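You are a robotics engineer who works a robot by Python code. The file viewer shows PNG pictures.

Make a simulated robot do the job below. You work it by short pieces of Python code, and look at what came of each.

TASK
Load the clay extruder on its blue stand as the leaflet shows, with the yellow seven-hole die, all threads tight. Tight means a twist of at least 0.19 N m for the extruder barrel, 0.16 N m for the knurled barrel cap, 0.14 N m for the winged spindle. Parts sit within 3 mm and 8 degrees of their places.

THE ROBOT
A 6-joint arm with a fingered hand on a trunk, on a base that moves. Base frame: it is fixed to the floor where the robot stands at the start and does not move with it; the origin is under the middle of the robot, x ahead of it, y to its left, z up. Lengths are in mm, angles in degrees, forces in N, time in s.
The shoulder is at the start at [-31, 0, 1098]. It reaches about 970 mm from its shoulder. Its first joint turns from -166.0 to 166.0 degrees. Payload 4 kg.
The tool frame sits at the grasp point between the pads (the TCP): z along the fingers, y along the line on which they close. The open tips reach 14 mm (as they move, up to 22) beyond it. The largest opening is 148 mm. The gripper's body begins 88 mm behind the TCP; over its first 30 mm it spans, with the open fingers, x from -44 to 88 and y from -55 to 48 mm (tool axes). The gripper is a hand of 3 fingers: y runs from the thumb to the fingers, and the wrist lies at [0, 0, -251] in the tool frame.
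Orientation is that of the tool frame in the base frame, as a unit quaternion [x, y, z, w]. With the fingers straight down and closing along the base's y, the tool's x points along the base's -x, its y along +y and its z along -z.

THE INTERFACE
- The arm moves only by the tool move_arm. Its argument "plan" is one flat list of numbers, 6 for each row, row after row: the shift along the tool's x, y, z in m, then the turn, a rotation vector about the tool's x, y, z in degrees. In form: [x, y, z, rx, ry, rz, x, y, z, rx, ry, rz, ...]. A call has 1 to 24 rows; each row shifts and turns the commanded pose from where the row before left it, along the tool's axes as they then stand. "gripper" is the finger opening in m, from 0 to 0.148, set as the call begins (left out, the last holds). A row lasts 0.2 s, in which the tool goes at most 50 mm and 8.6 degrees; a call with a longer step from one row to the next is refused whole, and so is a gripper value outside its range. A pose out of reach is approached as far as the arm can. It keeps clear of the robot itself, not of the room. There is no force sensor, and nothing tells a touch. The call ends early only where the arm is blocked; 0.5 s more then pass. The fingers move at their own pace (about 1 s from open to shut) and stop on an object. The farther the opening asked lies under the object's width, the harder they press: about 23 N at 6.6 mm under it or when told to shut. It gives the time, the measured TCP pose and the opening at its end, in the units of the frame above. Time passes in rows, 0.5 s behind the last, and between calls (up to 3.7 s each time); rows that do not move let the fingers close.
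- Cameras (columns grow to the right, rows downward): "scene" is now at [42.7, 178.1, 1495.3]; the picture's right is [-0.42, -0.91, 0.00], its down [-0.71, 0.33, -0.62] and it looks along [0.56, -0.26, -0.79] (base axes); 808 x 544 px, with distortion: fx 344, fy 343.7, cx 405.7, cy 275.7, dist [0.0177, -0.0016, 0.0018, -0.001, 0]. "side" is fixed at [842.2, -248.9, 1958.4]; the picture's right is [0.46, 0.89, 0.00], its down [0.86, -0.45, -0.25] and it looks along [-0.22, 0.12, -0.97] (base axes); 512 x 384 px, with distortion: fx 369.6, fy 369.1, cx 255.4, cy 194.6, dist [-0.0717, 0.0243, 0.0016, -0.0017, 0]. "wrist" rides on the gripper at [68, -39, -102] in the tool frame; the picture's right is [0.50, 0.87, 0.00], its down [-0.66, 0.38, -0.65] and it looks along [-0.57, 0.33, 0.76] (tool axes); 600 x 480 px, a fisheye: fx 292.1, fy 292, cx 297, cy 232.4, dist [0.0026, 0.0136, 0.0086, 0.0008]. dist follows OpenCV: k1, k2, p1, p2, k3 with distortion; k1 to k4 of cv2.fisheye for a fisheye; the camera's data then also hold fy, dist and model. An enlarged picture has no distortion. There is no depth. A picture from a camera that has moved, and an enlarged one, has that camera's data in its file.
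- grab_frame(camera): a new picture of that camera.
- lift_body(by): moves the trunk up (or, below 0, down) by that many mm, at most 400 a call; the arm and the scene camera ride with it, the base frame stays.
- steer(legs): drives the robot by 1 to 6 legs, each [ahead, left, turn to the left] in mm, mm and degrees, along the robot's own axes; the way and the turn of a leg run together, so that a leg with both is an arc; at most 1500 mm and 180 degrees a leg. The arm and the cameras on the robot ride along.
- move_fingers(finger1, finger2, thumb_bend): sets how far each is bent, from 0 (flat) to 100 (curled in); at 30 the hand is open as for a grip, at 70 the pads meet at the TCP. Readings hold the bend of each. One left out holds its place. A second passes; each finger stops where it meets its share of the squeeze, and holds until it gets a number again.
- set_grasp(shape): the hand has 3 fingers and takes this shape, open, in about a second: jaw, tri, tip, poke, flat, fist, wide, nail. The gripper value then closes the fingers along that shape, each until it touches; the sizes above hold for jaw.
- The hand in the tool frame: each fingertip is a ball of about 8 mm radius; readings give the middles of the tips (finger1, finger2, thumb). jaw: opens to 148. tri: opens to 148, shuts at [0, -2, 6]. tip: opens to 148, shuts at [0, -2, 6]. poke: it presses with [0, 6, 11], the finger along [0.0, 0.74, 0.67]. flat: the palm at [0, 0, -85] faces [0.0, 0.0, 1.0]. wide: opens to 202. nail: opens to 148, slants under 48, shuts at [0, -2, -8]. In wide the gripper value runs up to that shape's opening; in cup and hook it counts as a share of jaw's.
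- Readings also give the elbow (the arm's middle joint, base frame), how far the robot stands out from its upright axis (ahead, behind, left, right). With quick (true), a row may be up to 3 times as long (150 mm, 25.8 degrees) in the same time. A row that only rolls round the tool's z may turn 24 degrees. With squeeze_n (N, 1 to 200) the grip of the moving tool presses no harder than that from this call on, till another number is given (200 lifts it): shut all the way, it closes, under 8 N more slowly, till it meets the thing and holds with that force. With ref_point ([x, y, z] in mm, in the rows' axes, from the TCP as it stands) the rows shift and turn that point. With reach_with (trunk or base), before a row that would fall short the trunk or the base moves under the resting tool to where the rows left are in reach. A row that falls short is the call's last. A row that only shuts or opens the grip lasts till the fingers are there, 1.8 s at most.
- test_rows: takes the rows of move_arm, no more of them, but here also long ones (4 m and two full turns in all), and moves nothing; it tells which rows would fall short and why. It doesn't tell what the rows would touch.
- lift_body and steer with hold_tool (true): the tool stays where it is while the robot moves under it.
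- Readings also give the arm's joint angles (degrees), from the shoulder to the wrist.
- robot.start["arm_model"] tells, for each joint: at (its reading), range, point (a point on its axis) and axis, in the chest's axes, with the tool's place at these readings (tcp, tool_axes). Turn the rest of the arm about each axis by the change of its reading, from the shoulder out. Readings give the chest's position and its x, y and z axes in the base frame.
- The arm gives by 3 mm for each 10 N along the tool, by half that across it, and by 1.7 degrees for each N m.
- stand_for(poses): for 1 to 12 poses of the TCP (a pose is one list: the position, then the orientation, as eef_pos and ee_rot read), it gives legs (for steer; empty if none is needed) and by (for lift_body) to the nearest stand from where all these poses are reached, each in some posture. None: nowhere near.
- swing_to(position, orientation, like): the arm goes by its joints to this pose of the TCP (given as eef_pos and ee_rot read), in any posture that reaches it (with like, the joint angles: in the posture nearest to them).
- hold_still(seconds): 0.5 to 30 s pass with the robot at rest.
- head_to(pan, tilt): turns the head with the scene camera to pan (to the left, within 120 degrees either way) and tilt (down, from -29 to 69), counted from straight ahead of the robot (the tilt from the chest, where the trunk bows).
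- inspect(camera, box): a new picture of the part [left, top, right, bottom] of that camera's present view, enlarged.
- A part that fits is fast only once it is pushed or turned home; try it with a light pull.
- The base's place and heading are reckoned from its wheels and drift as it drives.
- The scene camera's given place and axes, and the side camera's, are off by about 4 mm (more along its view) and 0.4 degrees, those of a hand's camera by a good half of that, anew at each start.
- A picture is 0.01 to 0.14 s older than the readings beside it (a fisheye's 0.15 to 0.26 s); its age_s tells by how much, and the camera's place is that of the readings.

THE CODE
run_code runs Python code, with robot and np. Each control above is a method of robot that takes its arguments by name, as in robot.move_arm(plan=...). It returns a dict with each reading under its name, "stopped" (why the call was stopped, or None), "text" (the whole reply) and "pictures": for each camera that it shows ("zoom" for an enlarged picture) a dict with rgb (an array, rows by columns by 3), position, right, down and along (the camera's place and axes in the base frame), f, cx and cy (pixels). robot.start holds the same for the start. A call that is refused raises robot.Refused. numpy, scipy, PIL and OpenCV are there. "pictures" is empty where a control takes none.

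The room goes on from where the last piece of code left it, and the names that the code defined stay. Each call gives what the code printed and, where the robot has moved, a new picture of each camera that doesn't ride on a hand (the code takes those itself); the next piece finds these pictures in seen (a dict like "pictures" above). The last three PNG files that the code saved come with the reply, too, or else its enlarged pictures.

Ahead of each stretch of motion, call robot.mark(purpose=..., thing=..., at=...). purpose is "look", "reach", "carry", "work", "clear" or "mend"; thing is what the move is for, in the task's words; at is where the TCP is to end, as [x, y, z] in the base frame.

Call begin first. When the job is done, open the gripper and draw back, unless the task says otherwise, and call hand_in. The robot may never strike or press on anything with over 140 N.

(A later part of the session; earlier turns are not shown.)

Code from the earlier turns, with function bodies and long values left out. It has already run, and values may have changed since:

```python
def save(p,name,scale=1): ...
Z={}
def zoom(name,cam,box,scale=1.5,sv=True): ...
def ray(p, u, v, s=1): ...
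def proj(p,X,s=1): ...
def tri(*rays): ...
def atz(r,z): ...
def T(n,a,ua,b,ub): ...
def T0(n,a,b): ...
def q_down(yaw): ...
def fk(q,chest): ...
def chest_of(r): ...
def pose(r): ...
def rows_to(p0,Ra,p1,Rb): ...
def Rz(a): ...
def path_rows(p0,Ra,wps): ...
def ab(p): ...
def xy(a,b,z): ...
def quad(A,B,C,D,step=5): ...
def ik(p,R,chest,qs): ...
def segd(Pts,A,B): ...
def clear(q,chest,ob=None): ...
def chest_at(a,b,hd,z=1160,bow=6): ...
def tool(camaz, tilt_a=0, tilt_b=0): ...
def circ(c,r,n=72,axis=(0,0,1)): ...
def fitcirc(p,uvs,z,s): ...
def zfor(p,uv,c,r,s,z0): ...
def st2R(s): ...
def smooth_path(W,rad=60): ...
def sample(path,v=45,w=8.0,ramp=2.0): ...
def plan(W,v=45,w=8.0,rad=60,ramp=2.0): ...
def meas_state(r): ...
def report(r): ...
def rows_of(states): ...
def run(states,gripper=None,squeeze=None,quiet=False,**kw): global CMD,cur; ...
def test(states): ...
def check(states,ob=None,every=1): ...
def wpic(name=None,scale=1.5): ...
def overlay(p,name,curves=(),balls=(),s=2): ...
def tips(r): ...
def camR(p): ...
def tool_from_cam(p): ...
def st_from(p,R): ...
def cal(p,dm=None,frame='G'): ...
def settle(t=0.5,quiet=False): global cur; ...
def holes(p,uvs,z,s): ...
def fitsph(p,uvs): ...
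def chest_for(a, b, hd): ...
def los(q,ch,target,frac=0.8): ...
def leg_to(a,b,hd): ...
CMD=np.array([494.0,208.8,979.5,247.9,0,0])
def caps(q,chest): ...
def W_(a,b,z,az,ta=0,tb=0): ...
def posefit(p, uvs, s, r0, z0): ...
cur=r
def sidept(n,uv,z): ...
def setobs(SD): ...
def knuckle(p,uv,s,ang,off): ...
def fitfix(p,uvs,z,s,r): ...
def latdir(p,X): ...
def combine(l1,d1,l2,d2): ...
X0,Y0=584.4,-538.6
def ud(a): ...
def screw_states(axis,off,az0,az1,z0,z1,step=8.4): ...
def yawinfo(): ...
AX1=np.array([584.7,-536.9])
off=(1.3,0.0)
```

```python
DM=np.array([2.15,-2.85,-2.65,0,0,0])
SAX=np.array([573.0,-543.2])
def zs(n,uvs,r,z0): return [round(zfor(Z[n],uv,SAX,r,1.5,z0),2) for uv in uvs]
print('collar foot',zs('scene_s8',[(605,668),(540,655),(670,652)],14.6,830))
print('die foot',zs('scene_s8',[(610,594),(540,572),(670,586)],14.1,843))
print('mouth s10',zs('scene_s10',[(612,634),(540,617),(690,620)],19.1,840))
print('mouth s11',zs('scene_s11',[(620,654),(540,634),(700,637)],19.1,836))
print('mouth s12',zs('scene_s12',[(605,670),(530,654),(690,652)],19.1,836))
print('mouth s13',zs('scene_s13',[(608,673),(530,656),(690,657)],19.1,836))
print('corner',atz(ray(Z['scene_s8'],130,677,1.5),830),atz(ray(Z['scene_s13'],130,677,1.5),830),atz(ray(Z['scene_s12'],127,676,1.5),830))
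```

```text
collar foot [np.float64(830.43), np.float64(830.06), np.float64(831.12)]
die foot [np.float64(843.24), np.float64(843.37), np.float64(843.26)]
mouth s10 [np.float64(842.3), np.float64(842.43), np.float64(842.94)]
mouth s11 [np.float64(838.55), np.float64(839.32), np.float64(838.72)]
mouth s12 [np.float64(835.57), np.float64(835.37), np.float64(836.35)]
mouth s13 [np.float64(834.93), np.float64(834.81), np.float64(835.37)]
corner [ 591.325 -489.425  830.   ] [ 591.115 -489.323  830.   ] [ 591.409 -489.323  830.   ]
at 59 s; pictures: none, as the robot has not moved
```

```python
AX1=np.array([584.8,-537.1])
def roll_states(az1,step=23.5):
    n=int(np.ceil(abs(az1-CMD[3])/step)); return [[CMD[0],CMD[1],CMD[2],CMD[3]+(az1-CMD[3])*t,0,0] for t in np.arange(1,n+1)/n]
def regrip(z,az_back,opening,squeeze,axis,pre=1.2):
    s0=[axis[0],axis[1],z,CMD[3],0,0]
    n=int(np.ceil(abs(az_back-CMD[3])/23.5))
    run([s0,s0]+[[axis[0],axis[1],z,CMD[3]+(az_back-CMD[3])*t,0,0] for t in np.arange(1,n+1)/n],gripper=opening)
regrip(882.4,244,50,15,AX1)
zoom('w20b','wrist',[190,110,410,350],sv=False); yawinfo()
overlay(cal(Z['w20b'],frame='T'),'o.png',curves=[circ([0,0,-44.5],11.4),circ([0,0,-44.5],15),circ([0,0,-32.5],18.8),circ([0,0,47.5],19.1)])
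r=run([CMD]*3,gripper=0,squeeze=15); print(r['fingertips'])
r=run([[AX1[0],AX1[1],881,236,0,0]]+[[AX1[0],AX1[1],881,236-22*i,0,0] for i in range(1,7)]); yawinfo()
zoom('scene_s14','scene',[436,262,468,290],1.5)
```

```text
t 62.5 stop None | meas [ 581.6   -536.2    883.8    243.936    0.012   -0.114] | meas-cmd [-3.2    0.9    1.4   -0.064  0.012 -0.114] | gap 49.6 | q [56.3, 39.9, 0.0, 107.4, 8.1, 30.4, -166.9]
w20b (600, 600, 3) 652.9 291.5 306.7 [ 545.3 -607.3  984.4] [ 0.289  0.59  -0.754]
   cam-derived [ 579.974 -536.466  882.605  243.813   -0.025   -0.168] yaw lag -0.19
t 63.7 stop None | meas [ 581.1   -535.8    881.4    243.607   -0.091   -0.24 ] | meas-cmd [-3.7    1.3   -1.    -0.393 -0.091 -0.24 ] | gap 32.3 | q [56.3, 40.0, 0.0, 107.3, 8.1, 30.4, -166.6]
[[20.0, 11.9, 5.5], [-20.4, 12.4, 5.7], [-0.5, -24.4, 6.3]]
t 66.1 stop None | meas [ 581.7   -537.4    882.1    103.992   -0.1      0.206] | meas-cmd [-3.1   -0.3    1.1   -0.008 -0.1    0.206] | gap 32.3 | q [56.1, 39.9, 0.0, 107.6, 7.6, 29.9, -26.2]
   cam-derived [ 581.076 -536.701  881.288  103.88    -0.1      0.132] yaw lag -0.12
scene_s14 (545, 808, 3) 5442.0 -328.4 268.0 [ 159.9 -104.3 1562. ] [ 0.529 -0.366 -0.766]
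at 66 s; pictures: scene, side, o.png, scene_s14.png
```

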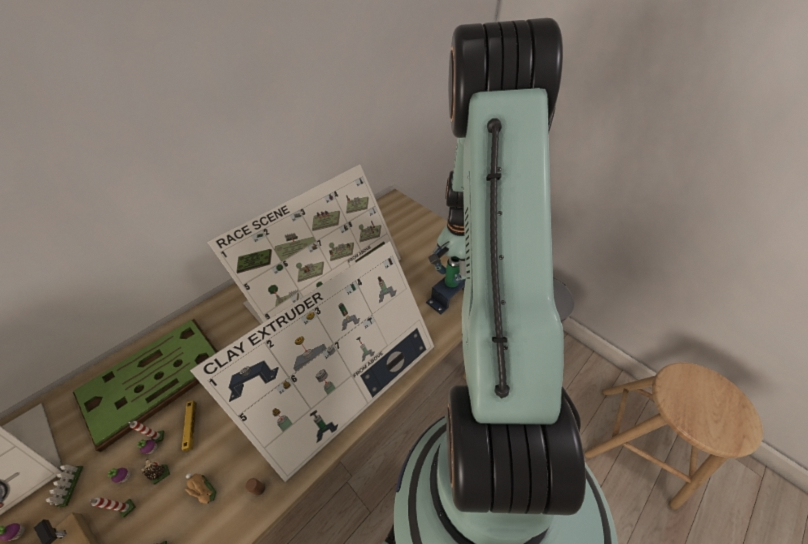

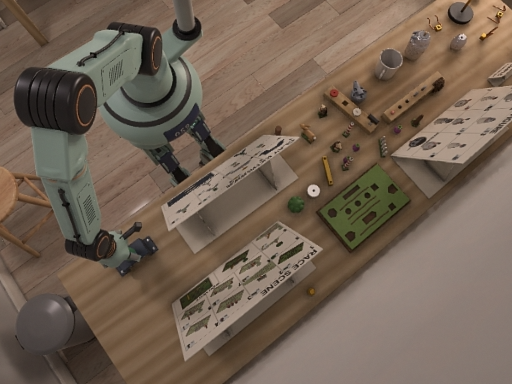

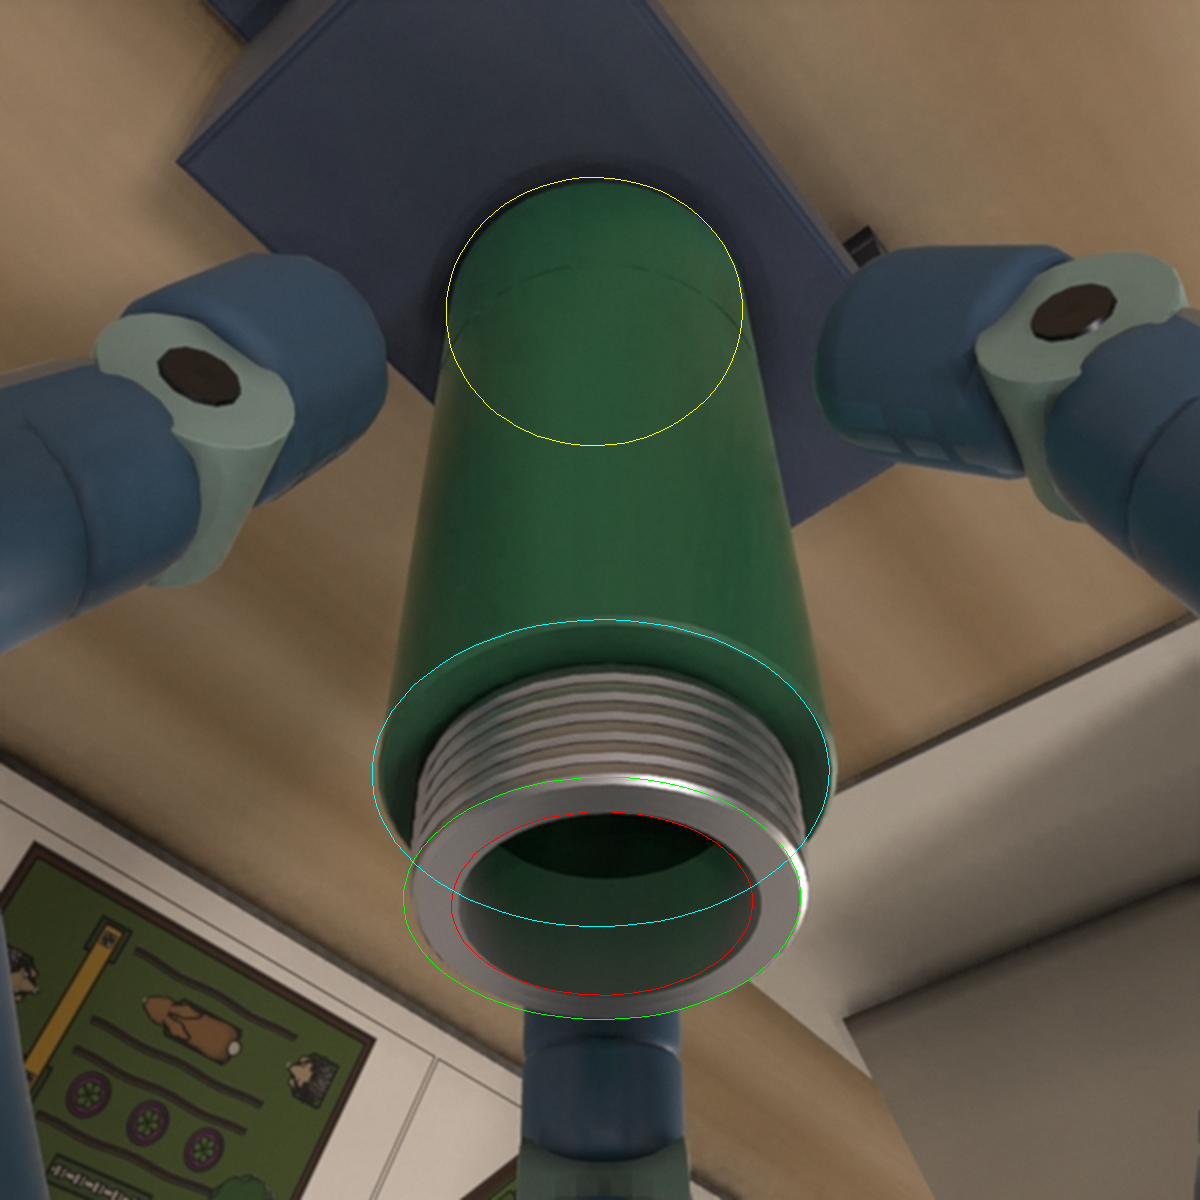

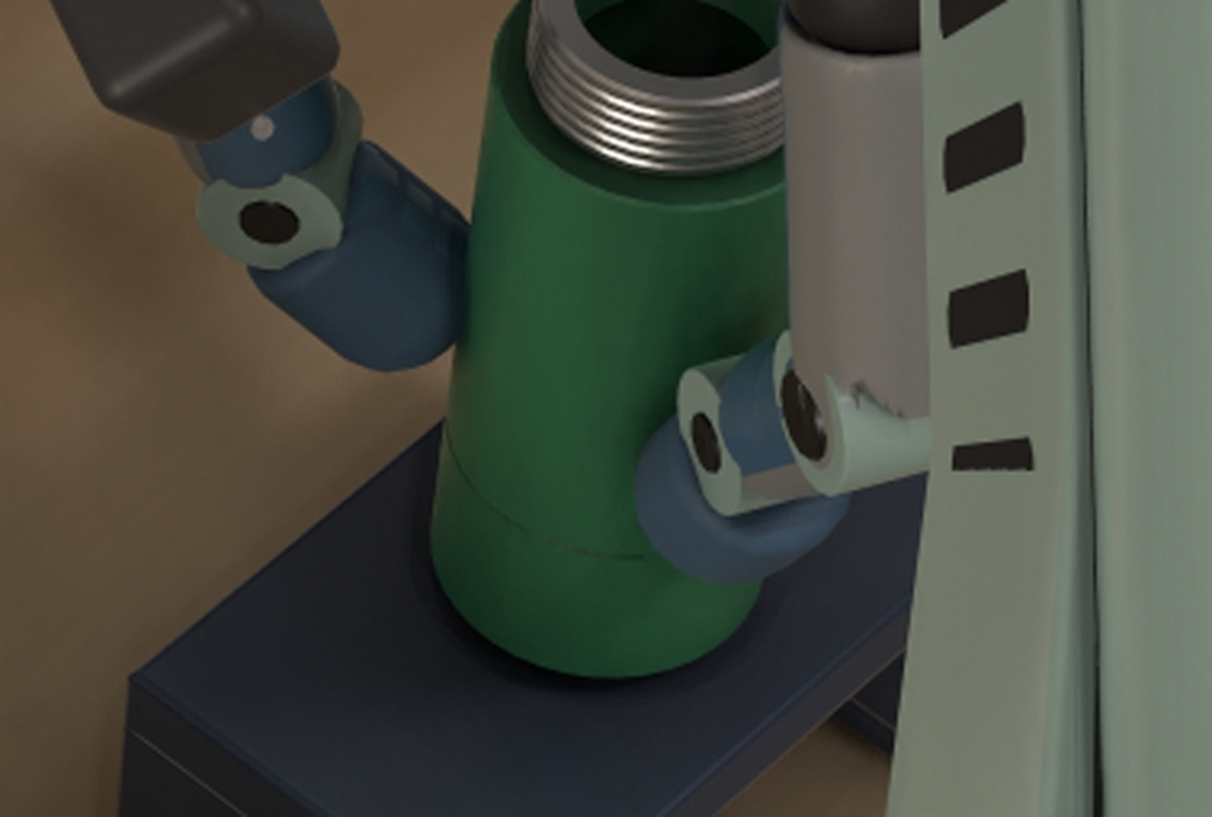

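```python
def lag():
    p=robot.grab_frame(camera='wrist')['pictures']['wrist']; s=st_from(*tool_from_cam(p)); m=meas_state(cur)
    l=(s[3]+m[3])/2-CMD[3]; print('   yaw lag cam %.2f read %.2f'%(s[3]-CMD[3],m[3]-CMD[3])); return l
def turn(az1,dz=0,step=22):
    sts=[]
    if dz: sts=[[CMD[0],CMD[1],CMD[2]+dz,CMD[3]-8,0,0]]
    a0=sts[-1][3] if sts else CMD[3]; z=CMD[2]+dz; n=int(np.ceil(abs(az1-a0)/step))
    run(sts+[[CMD[0],CMD[1],z,a0+(az1-a0)*t,0,0] for t in np.arange(1,n+1)/n]); return lag()
l=turn(8,-0.7)
if l<0.15: l=turn(-90,-0.7)
zoom('scene_s15','scene',[436,262,468,290],1.5)
```

```text
t 67.6 stop None | meas [ 582.6   -536.3    880.6      7.627    0.       0.   ] | meas-cmd [-2.2    0.8    0.3   -0.373  0.     0.   ] | gap 32.4 | q [56.2, 40.1, 0.0, 107.3, 7.7, 30.2, 69.8]
   yaw lag cam -0.29 read -0.37
t 69.6 stop None | meas [ 582.1   -536.2    880.2    -90.155   -0.108   -0.037] | meas-cmd [-2.7    0.9    0.6   -0.155 -0.108 -0.037] | gap 32.4 | q [56.2, 40.1, 0.0, 107.5, 7.9, 29.9, 167.4]
   yaw lag cam -0.20 read -0.16
scene_s15 (545, 808, 3) 5442.0 -328.4 268.0 [ 159.8 -104.2 1562. ] [ 0.529 -0.366 -0.766]
at 70 s; pictures: scene, side, scene_s15.png
```

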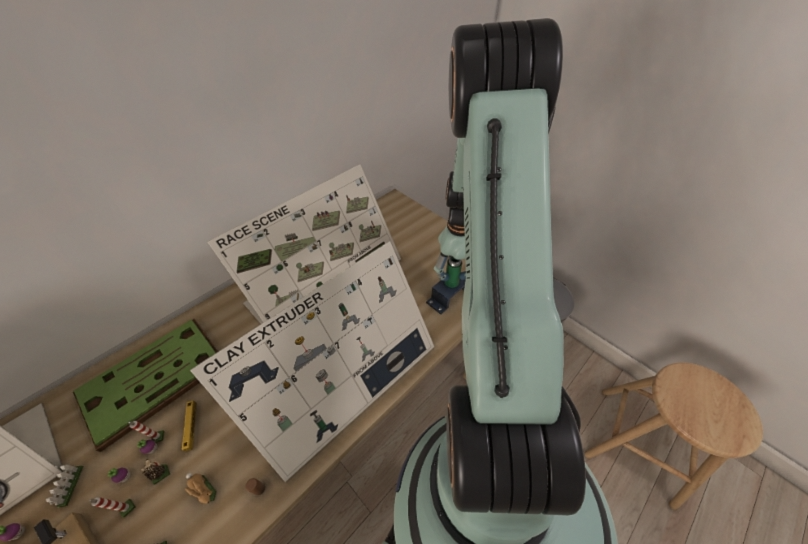

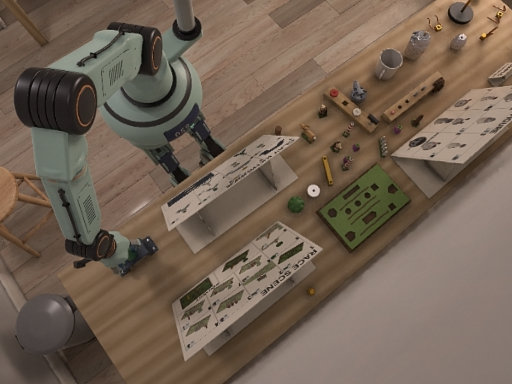

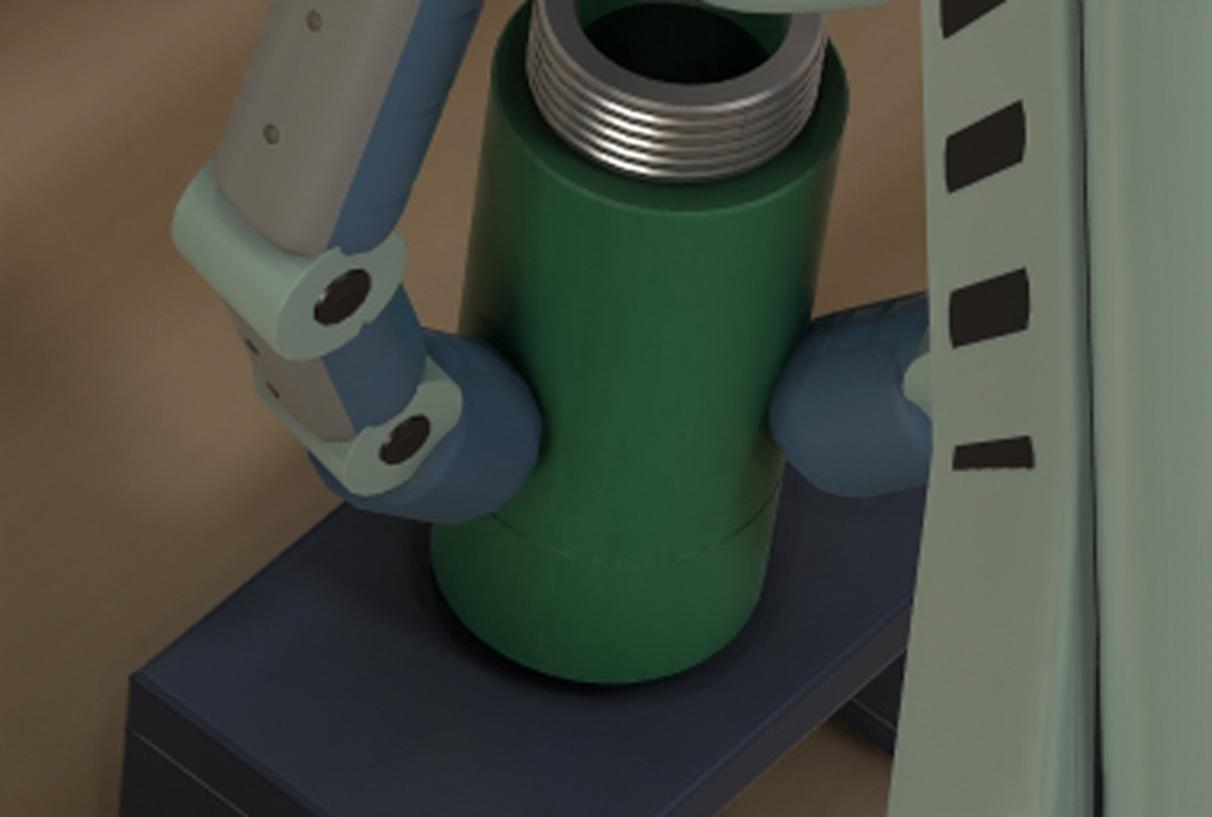

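```python
AX1=np.array([584.7,-537.3])
regrip(880,244,50,15,AX1)
r=run([CMD]*3,gripper=0,squeeze=15)
l=turn(132,-1.0)
if l<0.15: l=turn(20,-0.6)
if l<0.15: l=turn(-90,-0.6)
zoom('scene_s16','scene',[436,262,468,290],1.5)
```

```text
t 74.4 stop None | meas [ 580.9   -536.9    882.4    243.826   -0.354    0.079] | meas-cmd [-3.8    0.4    2.4   -0.174 -0.354  0.079] | gap 49.5 | q [56.4, 39.9, 0.0, 107.7, 8.4, 29.8, -167.2]
t 76.0 stop None | meas [ 581.6   -537.5    880.3    243.826   -0.57    -0.059] | meas-cmd [-3.1   -0.2    0.3   -0.174 -0.57  -0.059] | gap 32.4 | q [56.4, 40.0, 0.0, 107.7, 8.5, 29.7, -167.2]
t 77.7 stop None | meas [ 582.5   -536.2    880.1    131.768   -0.308    0.19 ] | meas-cmd [-2.2    1.1    1.1   -0.232 -0.308  0.19 ] | gap 32.7 | q [56.2, 40.1, 0.0, 107.7, 8.1, 29.6, -54.7]
   yaw lag cam -0.15 read -0.23
t 79.4 stop None | meas [ 581.8   -535.8    879.2     19.902    0.252    0.047] | meas-cmd [-2.9    1.5    0.8   -0.098  0.252  0.047] | gap 32.8 | q [56.1, 40.4, 0.0, 107.2, 7.5, 30.1, 57.8]
   yaw lag cam -0.06 read -0.10
t 81.1 stop None | meas [ 581.6   -536.5    878.6    -90.098   -0.363   -0.003] | meas-cmd [-3.1    0.8    0.8   -0.098 -0.363 -0.003] | gap 32.3 | q [56.3, 40.3, 0.0, 107.6, 8.4, 29.5, 166.8]
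   yaw lag cam -0.10 read -0.10
scene_s16 (545, 808, 3) 5442.0 -328.4 268.0 [ 159.5 -104.1 1561.9] [ 0.529 -0.366 -0.766]
at 81 s; pictures: scene, side, scene_s16.png
```

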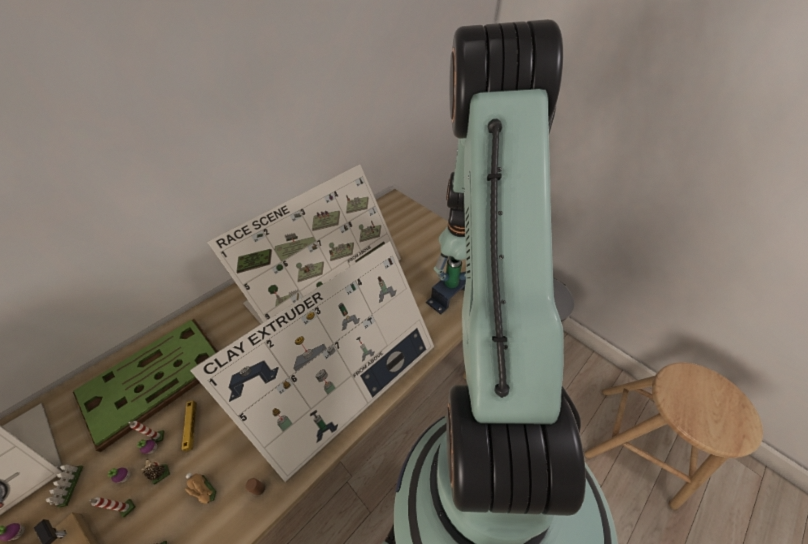

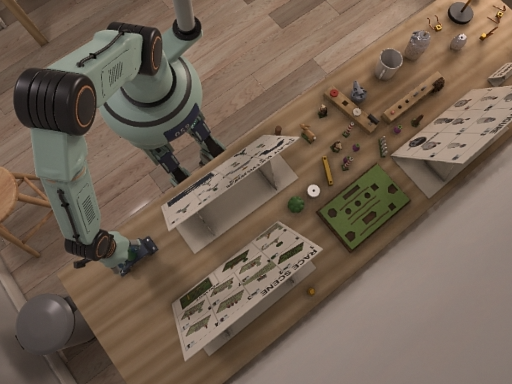

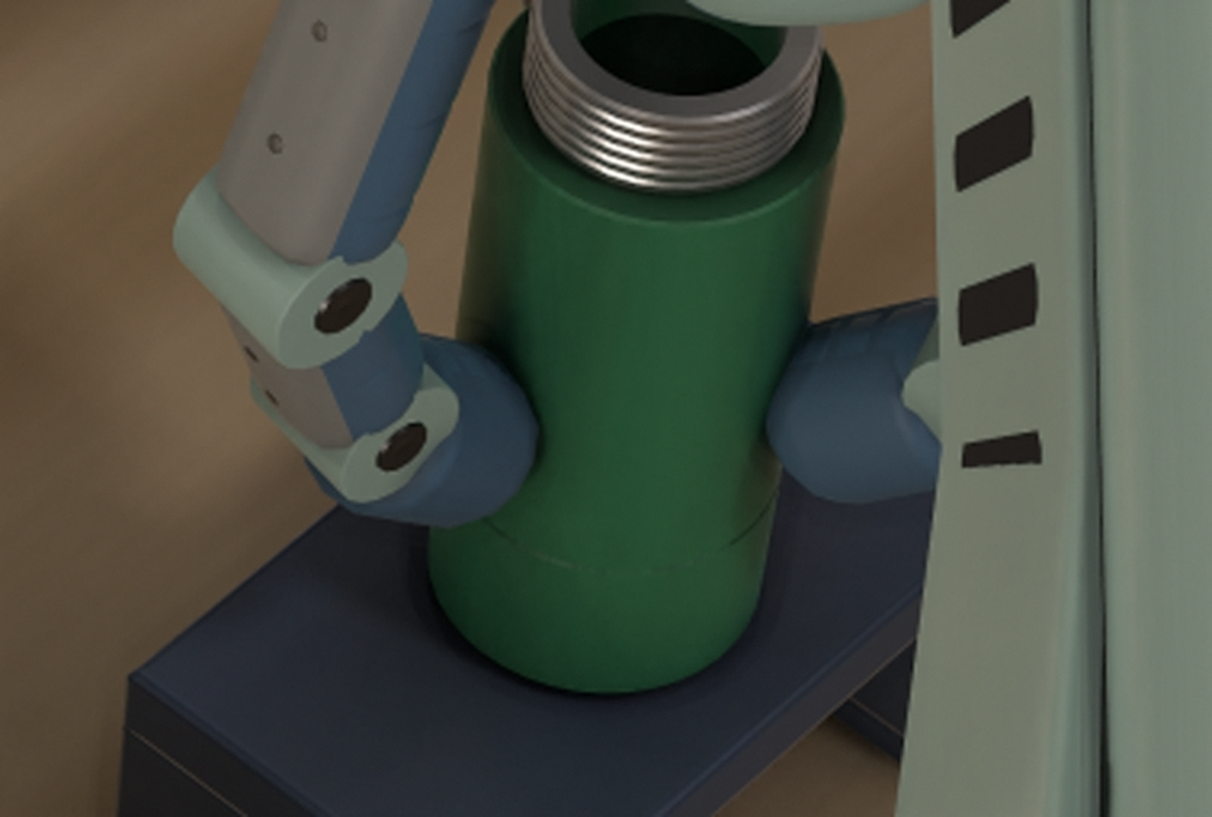

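```python
print('mouth',zs('scene_s16',[(606,693),(530,676),(690,676)],19.1,832))
regrip(878.2,170,50,15,AX1)
r=run([CMD]*3,gripper=0,squeeze=15); lag()
l=turn(110,-0.6)
while l<0.2 and CMD[3]>-50:
    l=turn(CMD[3]-40)
zoom('scene_s17','scene',[436,262,468,290],1.5)
zoom('w21b','wrist',[190,110,410,350],2); print(cur['fingertips'])
```

```text
mouth [np.float64(831.17), np.float64(831.26), np.float64(831.52)]
t 84.9 stop None | meas [ 581.7   -537.     880.9    170.014   -0.236   -0.393] | meas-cmd [-3.     0.3    2.7    0.014 -0.236 -0.393] | gap 51.4 | q [56.3, 40.3, 0.0, 107.3, 8.3, 30.1, -93.3]
t 86.6 stop None | meas [ 582.    -536.8    880.4    169.867   -0.118   -0.196] | meas-cmd [-2.7    0.5    2.2   -0.133 -0.118 -0.196] | gap 33.3 | q [56.3, 40.4, 0.0, 107.3, 8.2, 30.1, -93.0]
   yaw lag cam -0.14 read -0.13
t 87.9 stop None | meas [ 581.5   -536.7    878.9    110.022   -0.1     -0.056] | meas-cmd [-3.2    0.6    1.3    0.022 -0.1   -0.056] | gap 33.4 | q [56.2, 40.4, 0.0, 107.4, 7.9, 29.7, -32.7]
   yaw lag cam 0.04 read 0.02
t 88.8 stop None | meas [ 581.4   -536.7    878.6     69.77     0.078    0.244] | meas-cmd [-3.3    0.6    1.    -0.23   0.078  0.244] | gap 33.8 | q [56.1, 40.4, 0.0, 107.4, 7.4, 29.7, 8.1]
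   yaw lag cam -0.25 read -0.23
t 89.8 stop None | meas [ 581.6   -536.7    878.9     29.885   -0.022   -0.112] | meas-cmd [-3.1    0.6    1.3   -0.115 -0.022 -0.112] | gap 33.1 | q [56.2, 40.4, 0.0, 107.3, 8.0, 29.9, 47.2]
   yaw lag cam -0.10 read -0.11
t 90.7 stop None | meas [ 581.6   -536.5    878.4    -10.133    0.098   -0.059] | meas-cmd [-3.1    0.8    0.8   -0.133  0.098 -0.059] | gap 33.1 | q [56.2, 40.5, 0.0, 107.2, 7.9, 29.9, 87.5]
   yaw lag cam -0.03 read -0.13
t 91.6 stop None | meas [ 581.1   -535.2    877.4    -49.611   -0.089   -0.072] | meas-cmd [-3.6    2.1   -0.2    0.389 -0.089 -0.072] | gap 34.0 | q [56.2, 40.5, 0.0, 107.4, 8.0, 29.8, 126.8]
   yaw lag cam 0.49 read 0.39
scene_s17 (545, 808, 3) 5442.0 -328.4 268.0 [ 159.8 -103.7 1561.9] [ 0.529 -0.366 -0.766]
w21b (600, 600, 3) 652.9 291.5 306.7 [ 632.5 -595.   978.6] [-0.425  0.499 -0.755]
[[22.5, 8.3, 6.1], [-18.0, 14.0, 5.4], [-0.1, -23.4, 5.1]]
at 92 s; pictures: scene, side, scene_s17.png, w21b.png
```

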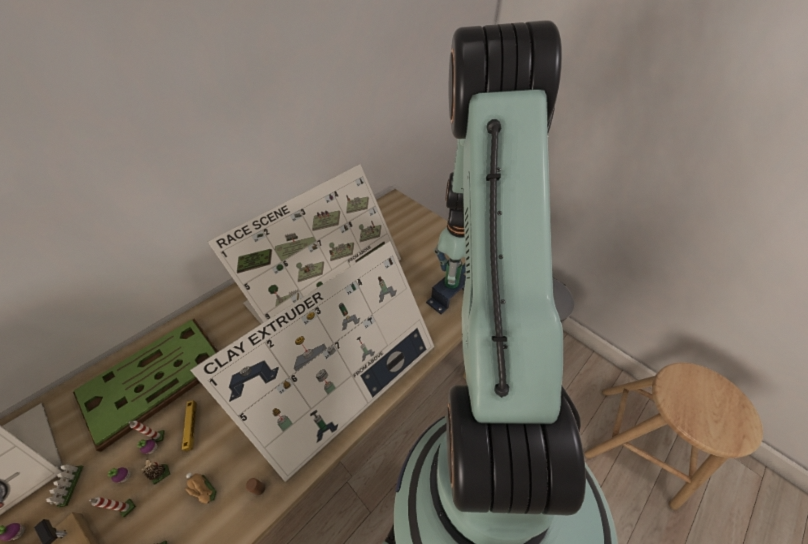

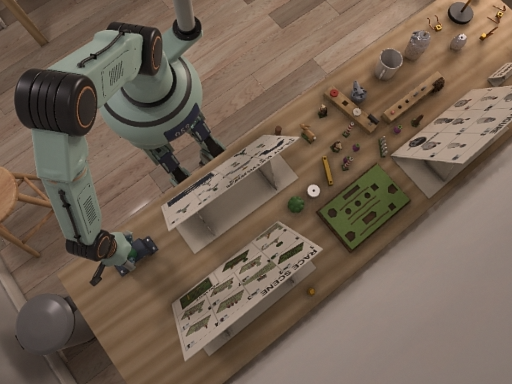

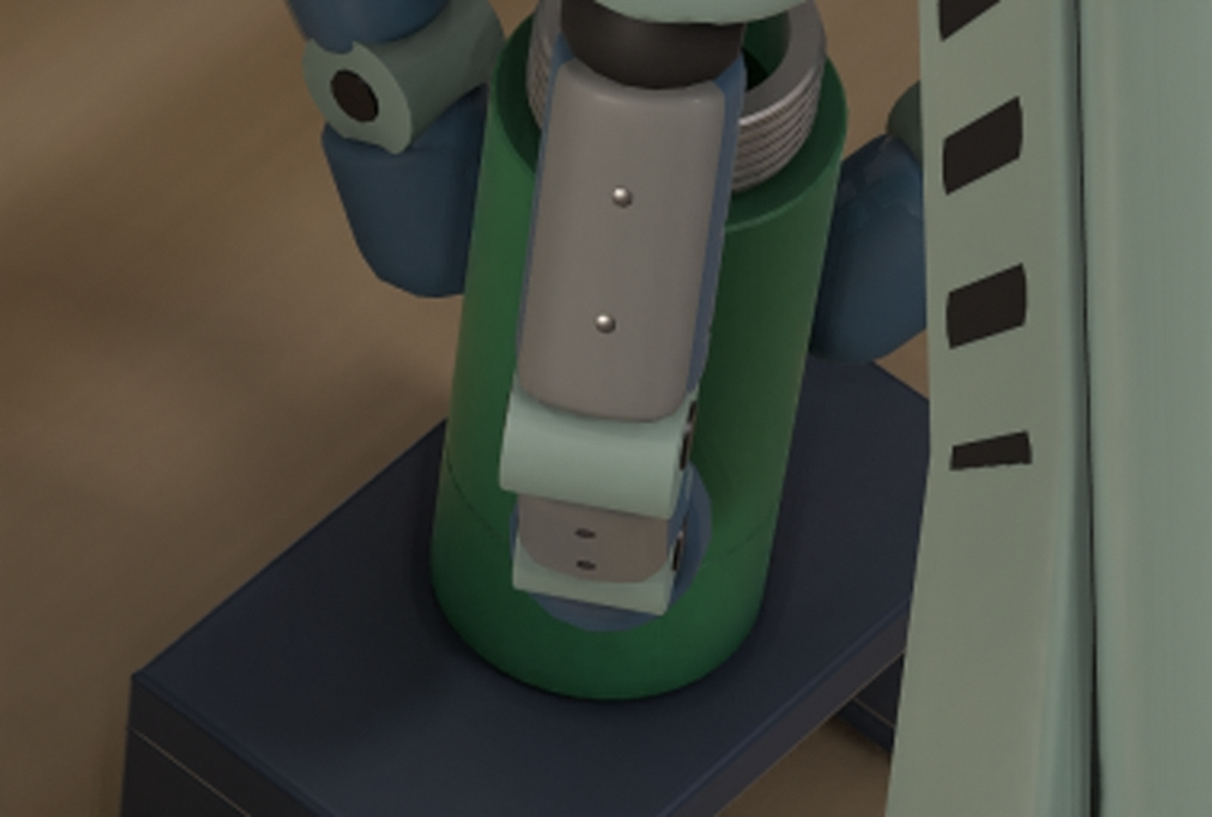

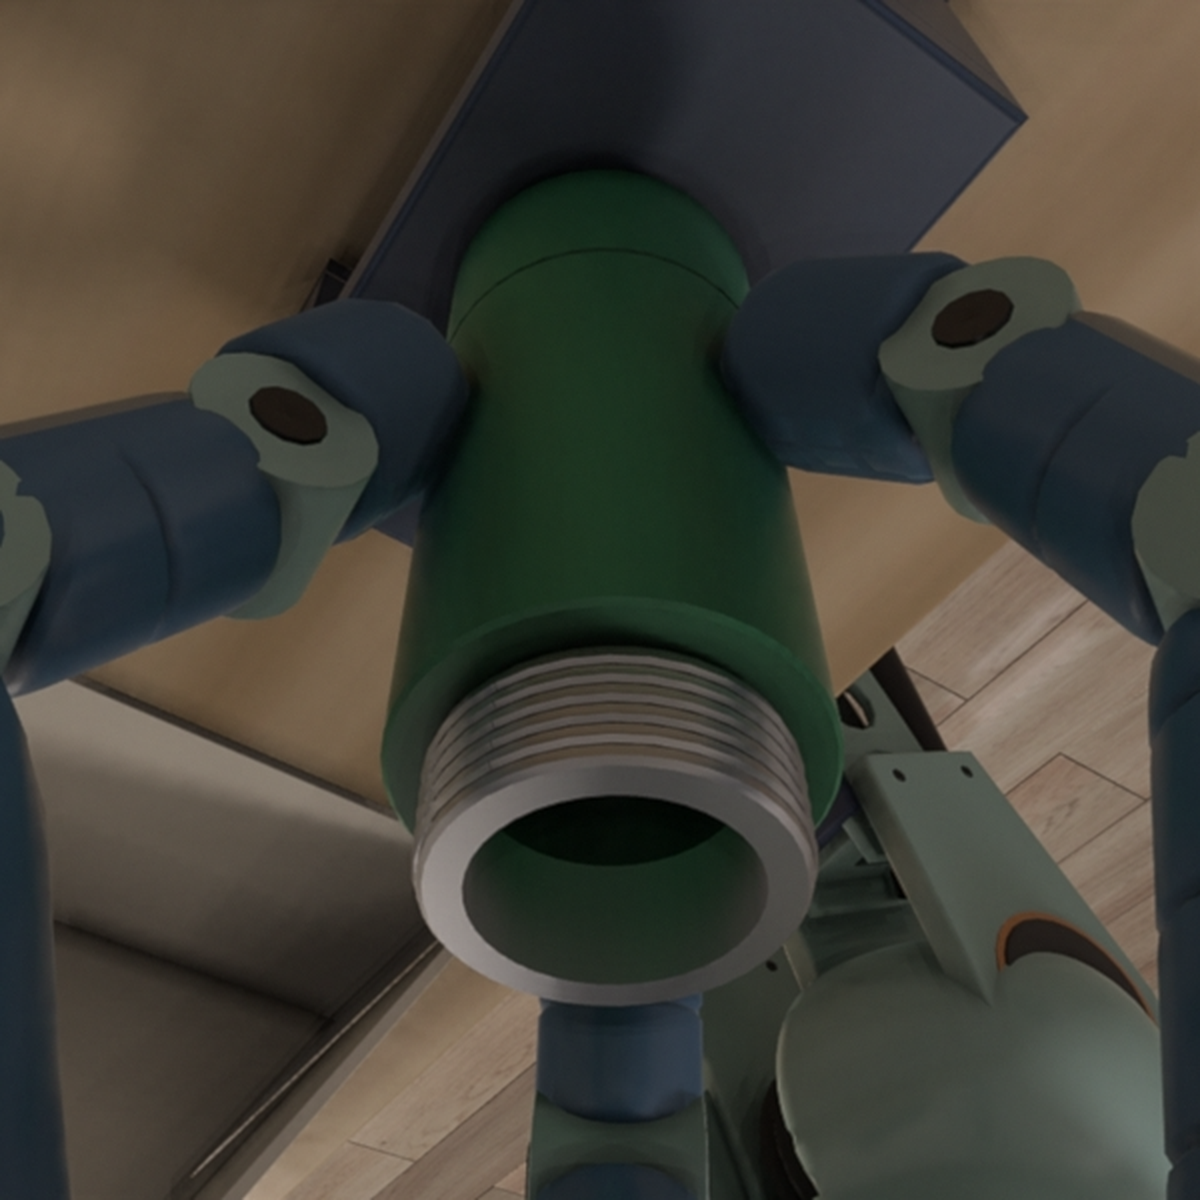

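```python
zoom('w21c','wrist',[240,225,365,300],2)
l=turn(-65,step=7.5); settle(); lag()
zoom('w22c','wrist',[240,225,365,300],2); print(cur['fingertips'])
```

```text
w21c (600, 600, 3) 1356.6 272.6 154.7 [ 632.5 -595.   978.6] [-0.425  0.499 -0.755]
t 92.5 stop None | meas [ 581.5   -536.6    878.1    -64.458   -0.195   -0.121] | meas-cmd [-3.2    0.7    0.5    0.542 -0.195 -0.121] | gap 33.3 | q [56.2, 40.4, 0.0, 107.4, 8.0, 29.8, 141.4]
   yaw lag cam 0.75 read 0.54
t 93.0 stop None | meas [ 581.5   -536.6    877.2    -64.458   -0.097   -0.06 ] | meas-cmd [-3.2    0.7   -0.4    0.542 -0.097 -0.06 ] | gap 33.3 | q [56.2, 40.4, 0.0, 107.4, 7.9, 29.8, 141.6]
   yaw lag cam 0.65 read 0.54
w22c (600, 600, 3) 1356.6 272.6 154.7 [ 614.3 -607.1  980.4] [-0.282  0.59  -0.756]
[[17.0, 16.2, 4.7], [-22.1, 7.7, 6.3], [-0.1, -23.4, 5.1]]
at 93 s; pictures: scene, side, w21c.png, w22c.png
```

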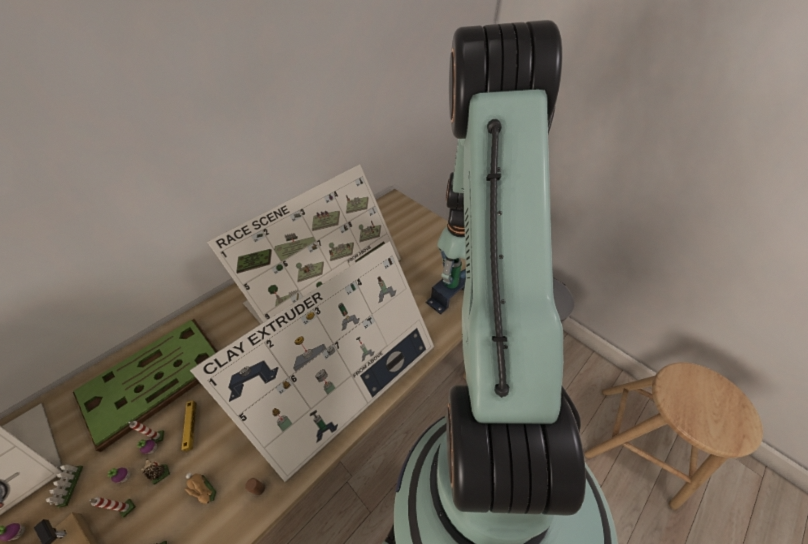

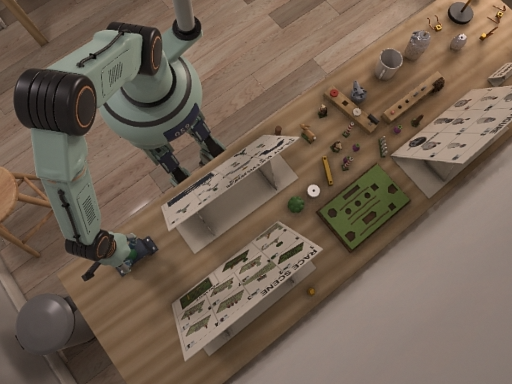

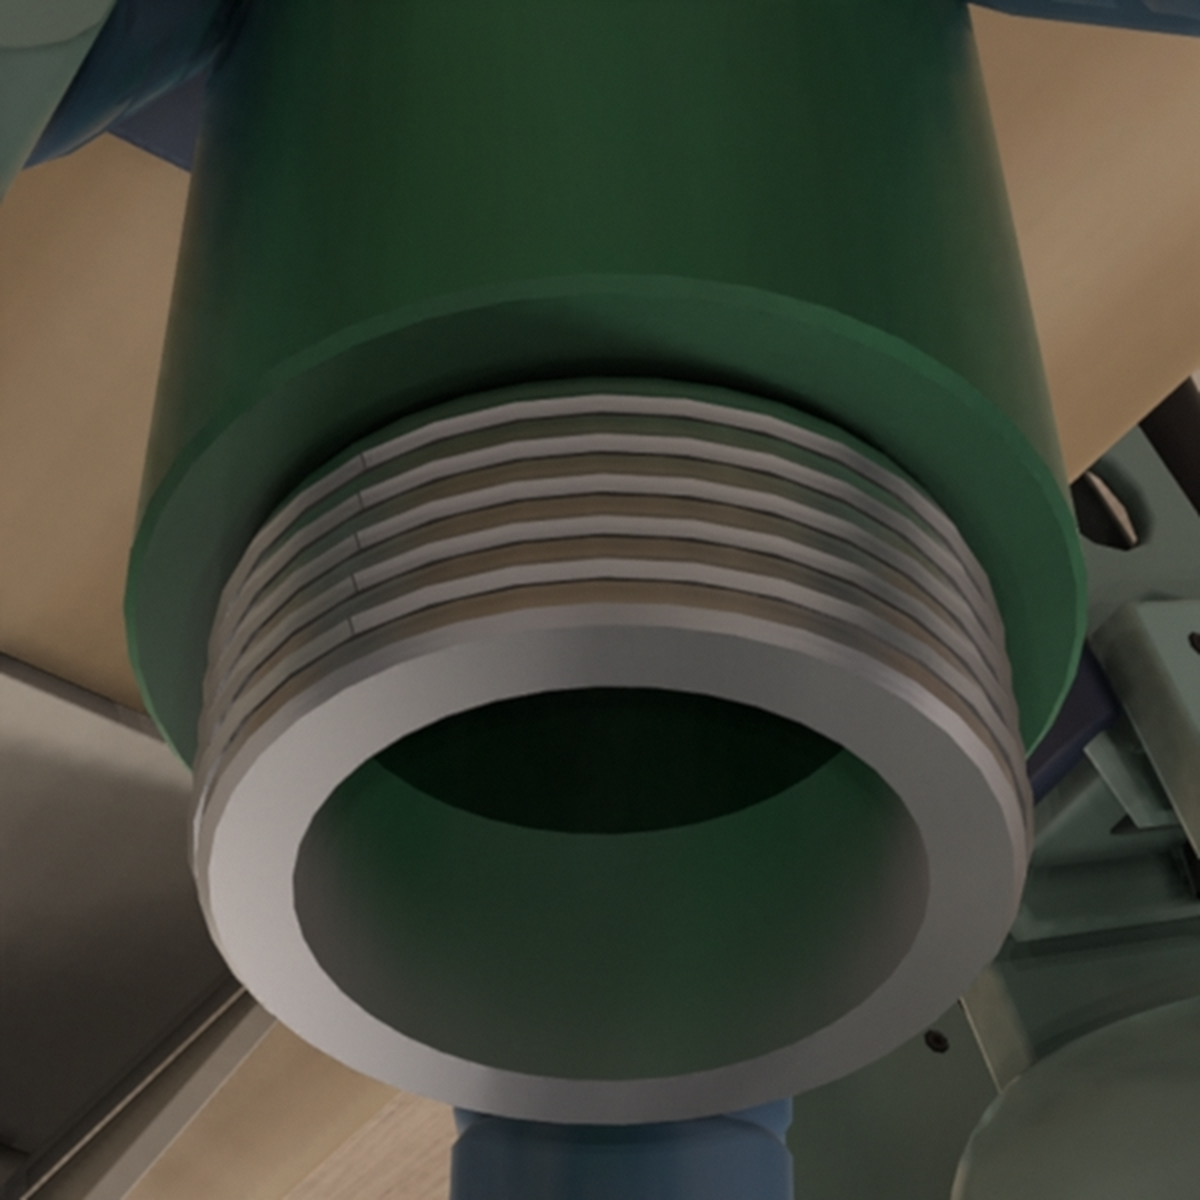

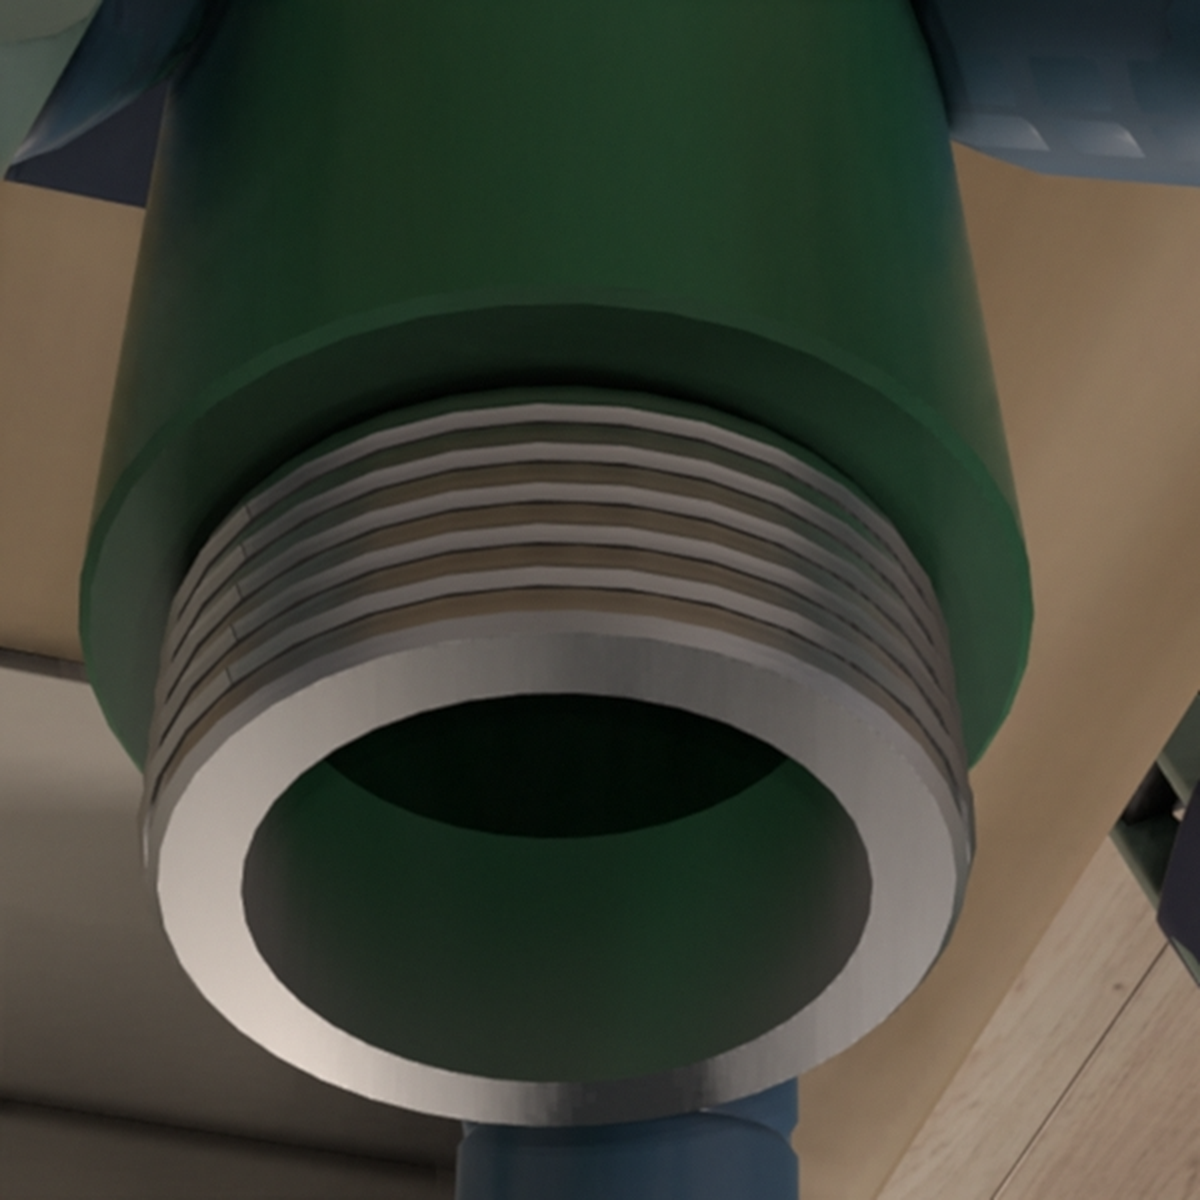

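```python
zoom('w22b','wrist',[150,100,450,400],2)
def seam(p,uv):
    b=cal(p,frame='T'); return b
for n,uv,bore in [('w21c',(352,624),[(293,880),(610,687),(930,880),(610,1081)]),('w22c',(229,674),[(241,885),(558,693),(873,885),(558,1083)])]:
    b=cal(Z[n],frame='T'); k=fitcirc(b,bore,-44.5,2)[0]; X=atz(ray(b,*uv,2),-42.3)[:2]-k[:2]; print(k,np.linalg.norm(X),np.degrees(np.arctan2(X[1],X[0])))
print(cur['text'])
```

```text
w22b (600, 600, 3) 469.6 292.5 258.1 [ 614.3 -607.1  980.4] [-0.282  0.59  -0.756]
[ 1.849  0.045 11.508] 15.126726594635748 -66.07117977777297
[ 0.683 -1.537 11.429] 15.03629096027022 -78.74281641908937
time: 93.0
eef_pos: [581.5, -536.6, 877.2]
ee_rot: [-0.679, 0.734, 0.0, 0.001]
finger_gap: 33.3
shape: tri
bend: [62.0, 62.0, 60.0]
fingertips: [[17.0, 16.2, 4.7], [-22.1, 7.7, 6.3], [-0.1, -23.4, 5.1]]
joint angles: [56.2, 40.4, 0.0, 107.4, 7.9, 29.8, 141.6]
elbow: [430.0, -403.9, 1411.0]
trunk travel left (down, up): [-310.0, 7.0]
robot x, y, heading: [193.6, -243.1, 20.0]
stands out: [325.0, 260.0, 347.0, 514.0]
chest position: [160.2, -259.4, 1164.5]
chest axes: [[0.9352, 0.3448, -0.0812], [-0.3459, 0.9383, 0.0001], [0.0762, 0.028, 0.9967]]
head pan, tilt: [-54.9, 50.0]
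at 93 s; pictures: w22b.png
```

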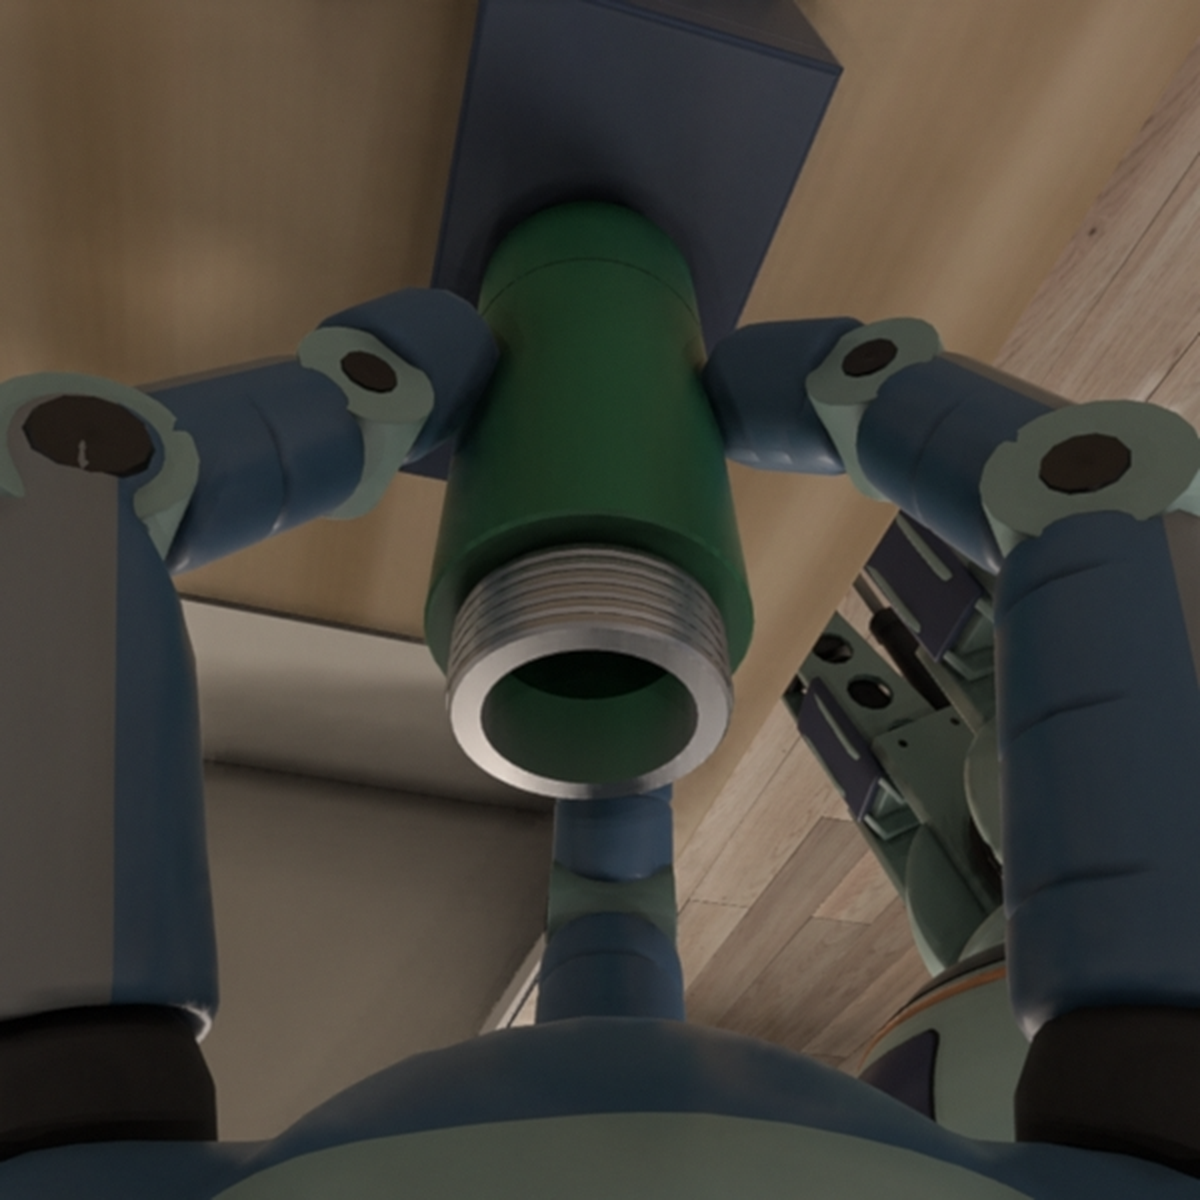

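```python
HELD=None; KN=[58,-44]; TIP=[30,6]
robot.mark(purpose='clear',thing='extruder barrel',at=[AX1[0],AX1[1],950])
r=run([[AX1[0],AX1[1],879,-64,0,0]]*2+[[AX1[0],AX1[1],z,-64+d,0,0] for z,d in ((890,2),(915,8),(950,16))],gripper=52)
Cl=np.array([414.9+7.5,59.6+2,0]); Cab=ab(Cl); print(Cab)
a1=plan([W_(468,-630,1085,-25),W_(470,-300,1100,15),W_(450,0,1075,48),W_(Cab[0],Cab[1]+8,950,61),W_(Cab[0],Cab[1]+3,872,61)],rad=[90,120,90,40],v=48,ramp=2)
check(a1);test(a1)
robot.mark(purpose='reach',thing='clay slug',at=[Cl[0],Cl[1],827])
r=run(a1,gripper=40); settle()
pw=wpic('w23'); print(st_from(*tool_from_cam(pw)))
pz=zoom('w23z','wrist',[230,100,370,240],2)
```

```text
t 94.5 stop None | meas [ 580.5   -534.1    952.2    -47.91    -0.295    0.351] | meas-cmd [-4.2    3.2    2.2    0.09  -0.295  0.351] | gap 52.2 | q [56.8, 31.5, 0.0, 108.0, 6.4, 37.7, 126.3]
[426.393 -20.129   0.   ]
22 rows; end q [-33.  32.   0. 126.  -8.  17. 120.] {'clayleaf': ('f0a', 25.0, array([422.,  65., 872.])), 'race': ('f2a', 213.8, array([ 584., -537.,  961.])), 'wall': ('cam', 376.7, array([ 533., -282., 1096.]))}
22 rows: every row is in reach
fingertips at the last pose, as now bent (base frame): [[453.0, 65.0, 866.0], [402.0, 35.0, 866.0], [401.0, 94.0, 866.0]]
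t 99.4 stop None | meas [419.8    63.3   871.8    60.852   0.114   0.009] | meas-cmd [-2.028 -1.245 -0.2   -0.148  0.114  0.009] | gap 40.1 | q [-33.1, 32.5, 0.0, 126.7, -8.3, 17.0, 120.4]
t 99.9 stop None | meas [420.     63.5   872.1    60.852   0.009  -0.114] | meas-cmd [-1.828 -1.045  0.1   -0.148  0.009 -0.114] | gap 40.1 | q [-33.1, 32.4, 0.0, 126.7, -8.3, 17.0, 120.4]
[419.336  64.158 871.559  60.666  -0.14   -0.304]
w23z (600, 600, 3) 1142.9 286.2 569.2 [457.7 132.1 974. ] [-0.32  -0.567 -0.759]
at 100 s; pictures: scene, side, w23.png, w23z.png
```

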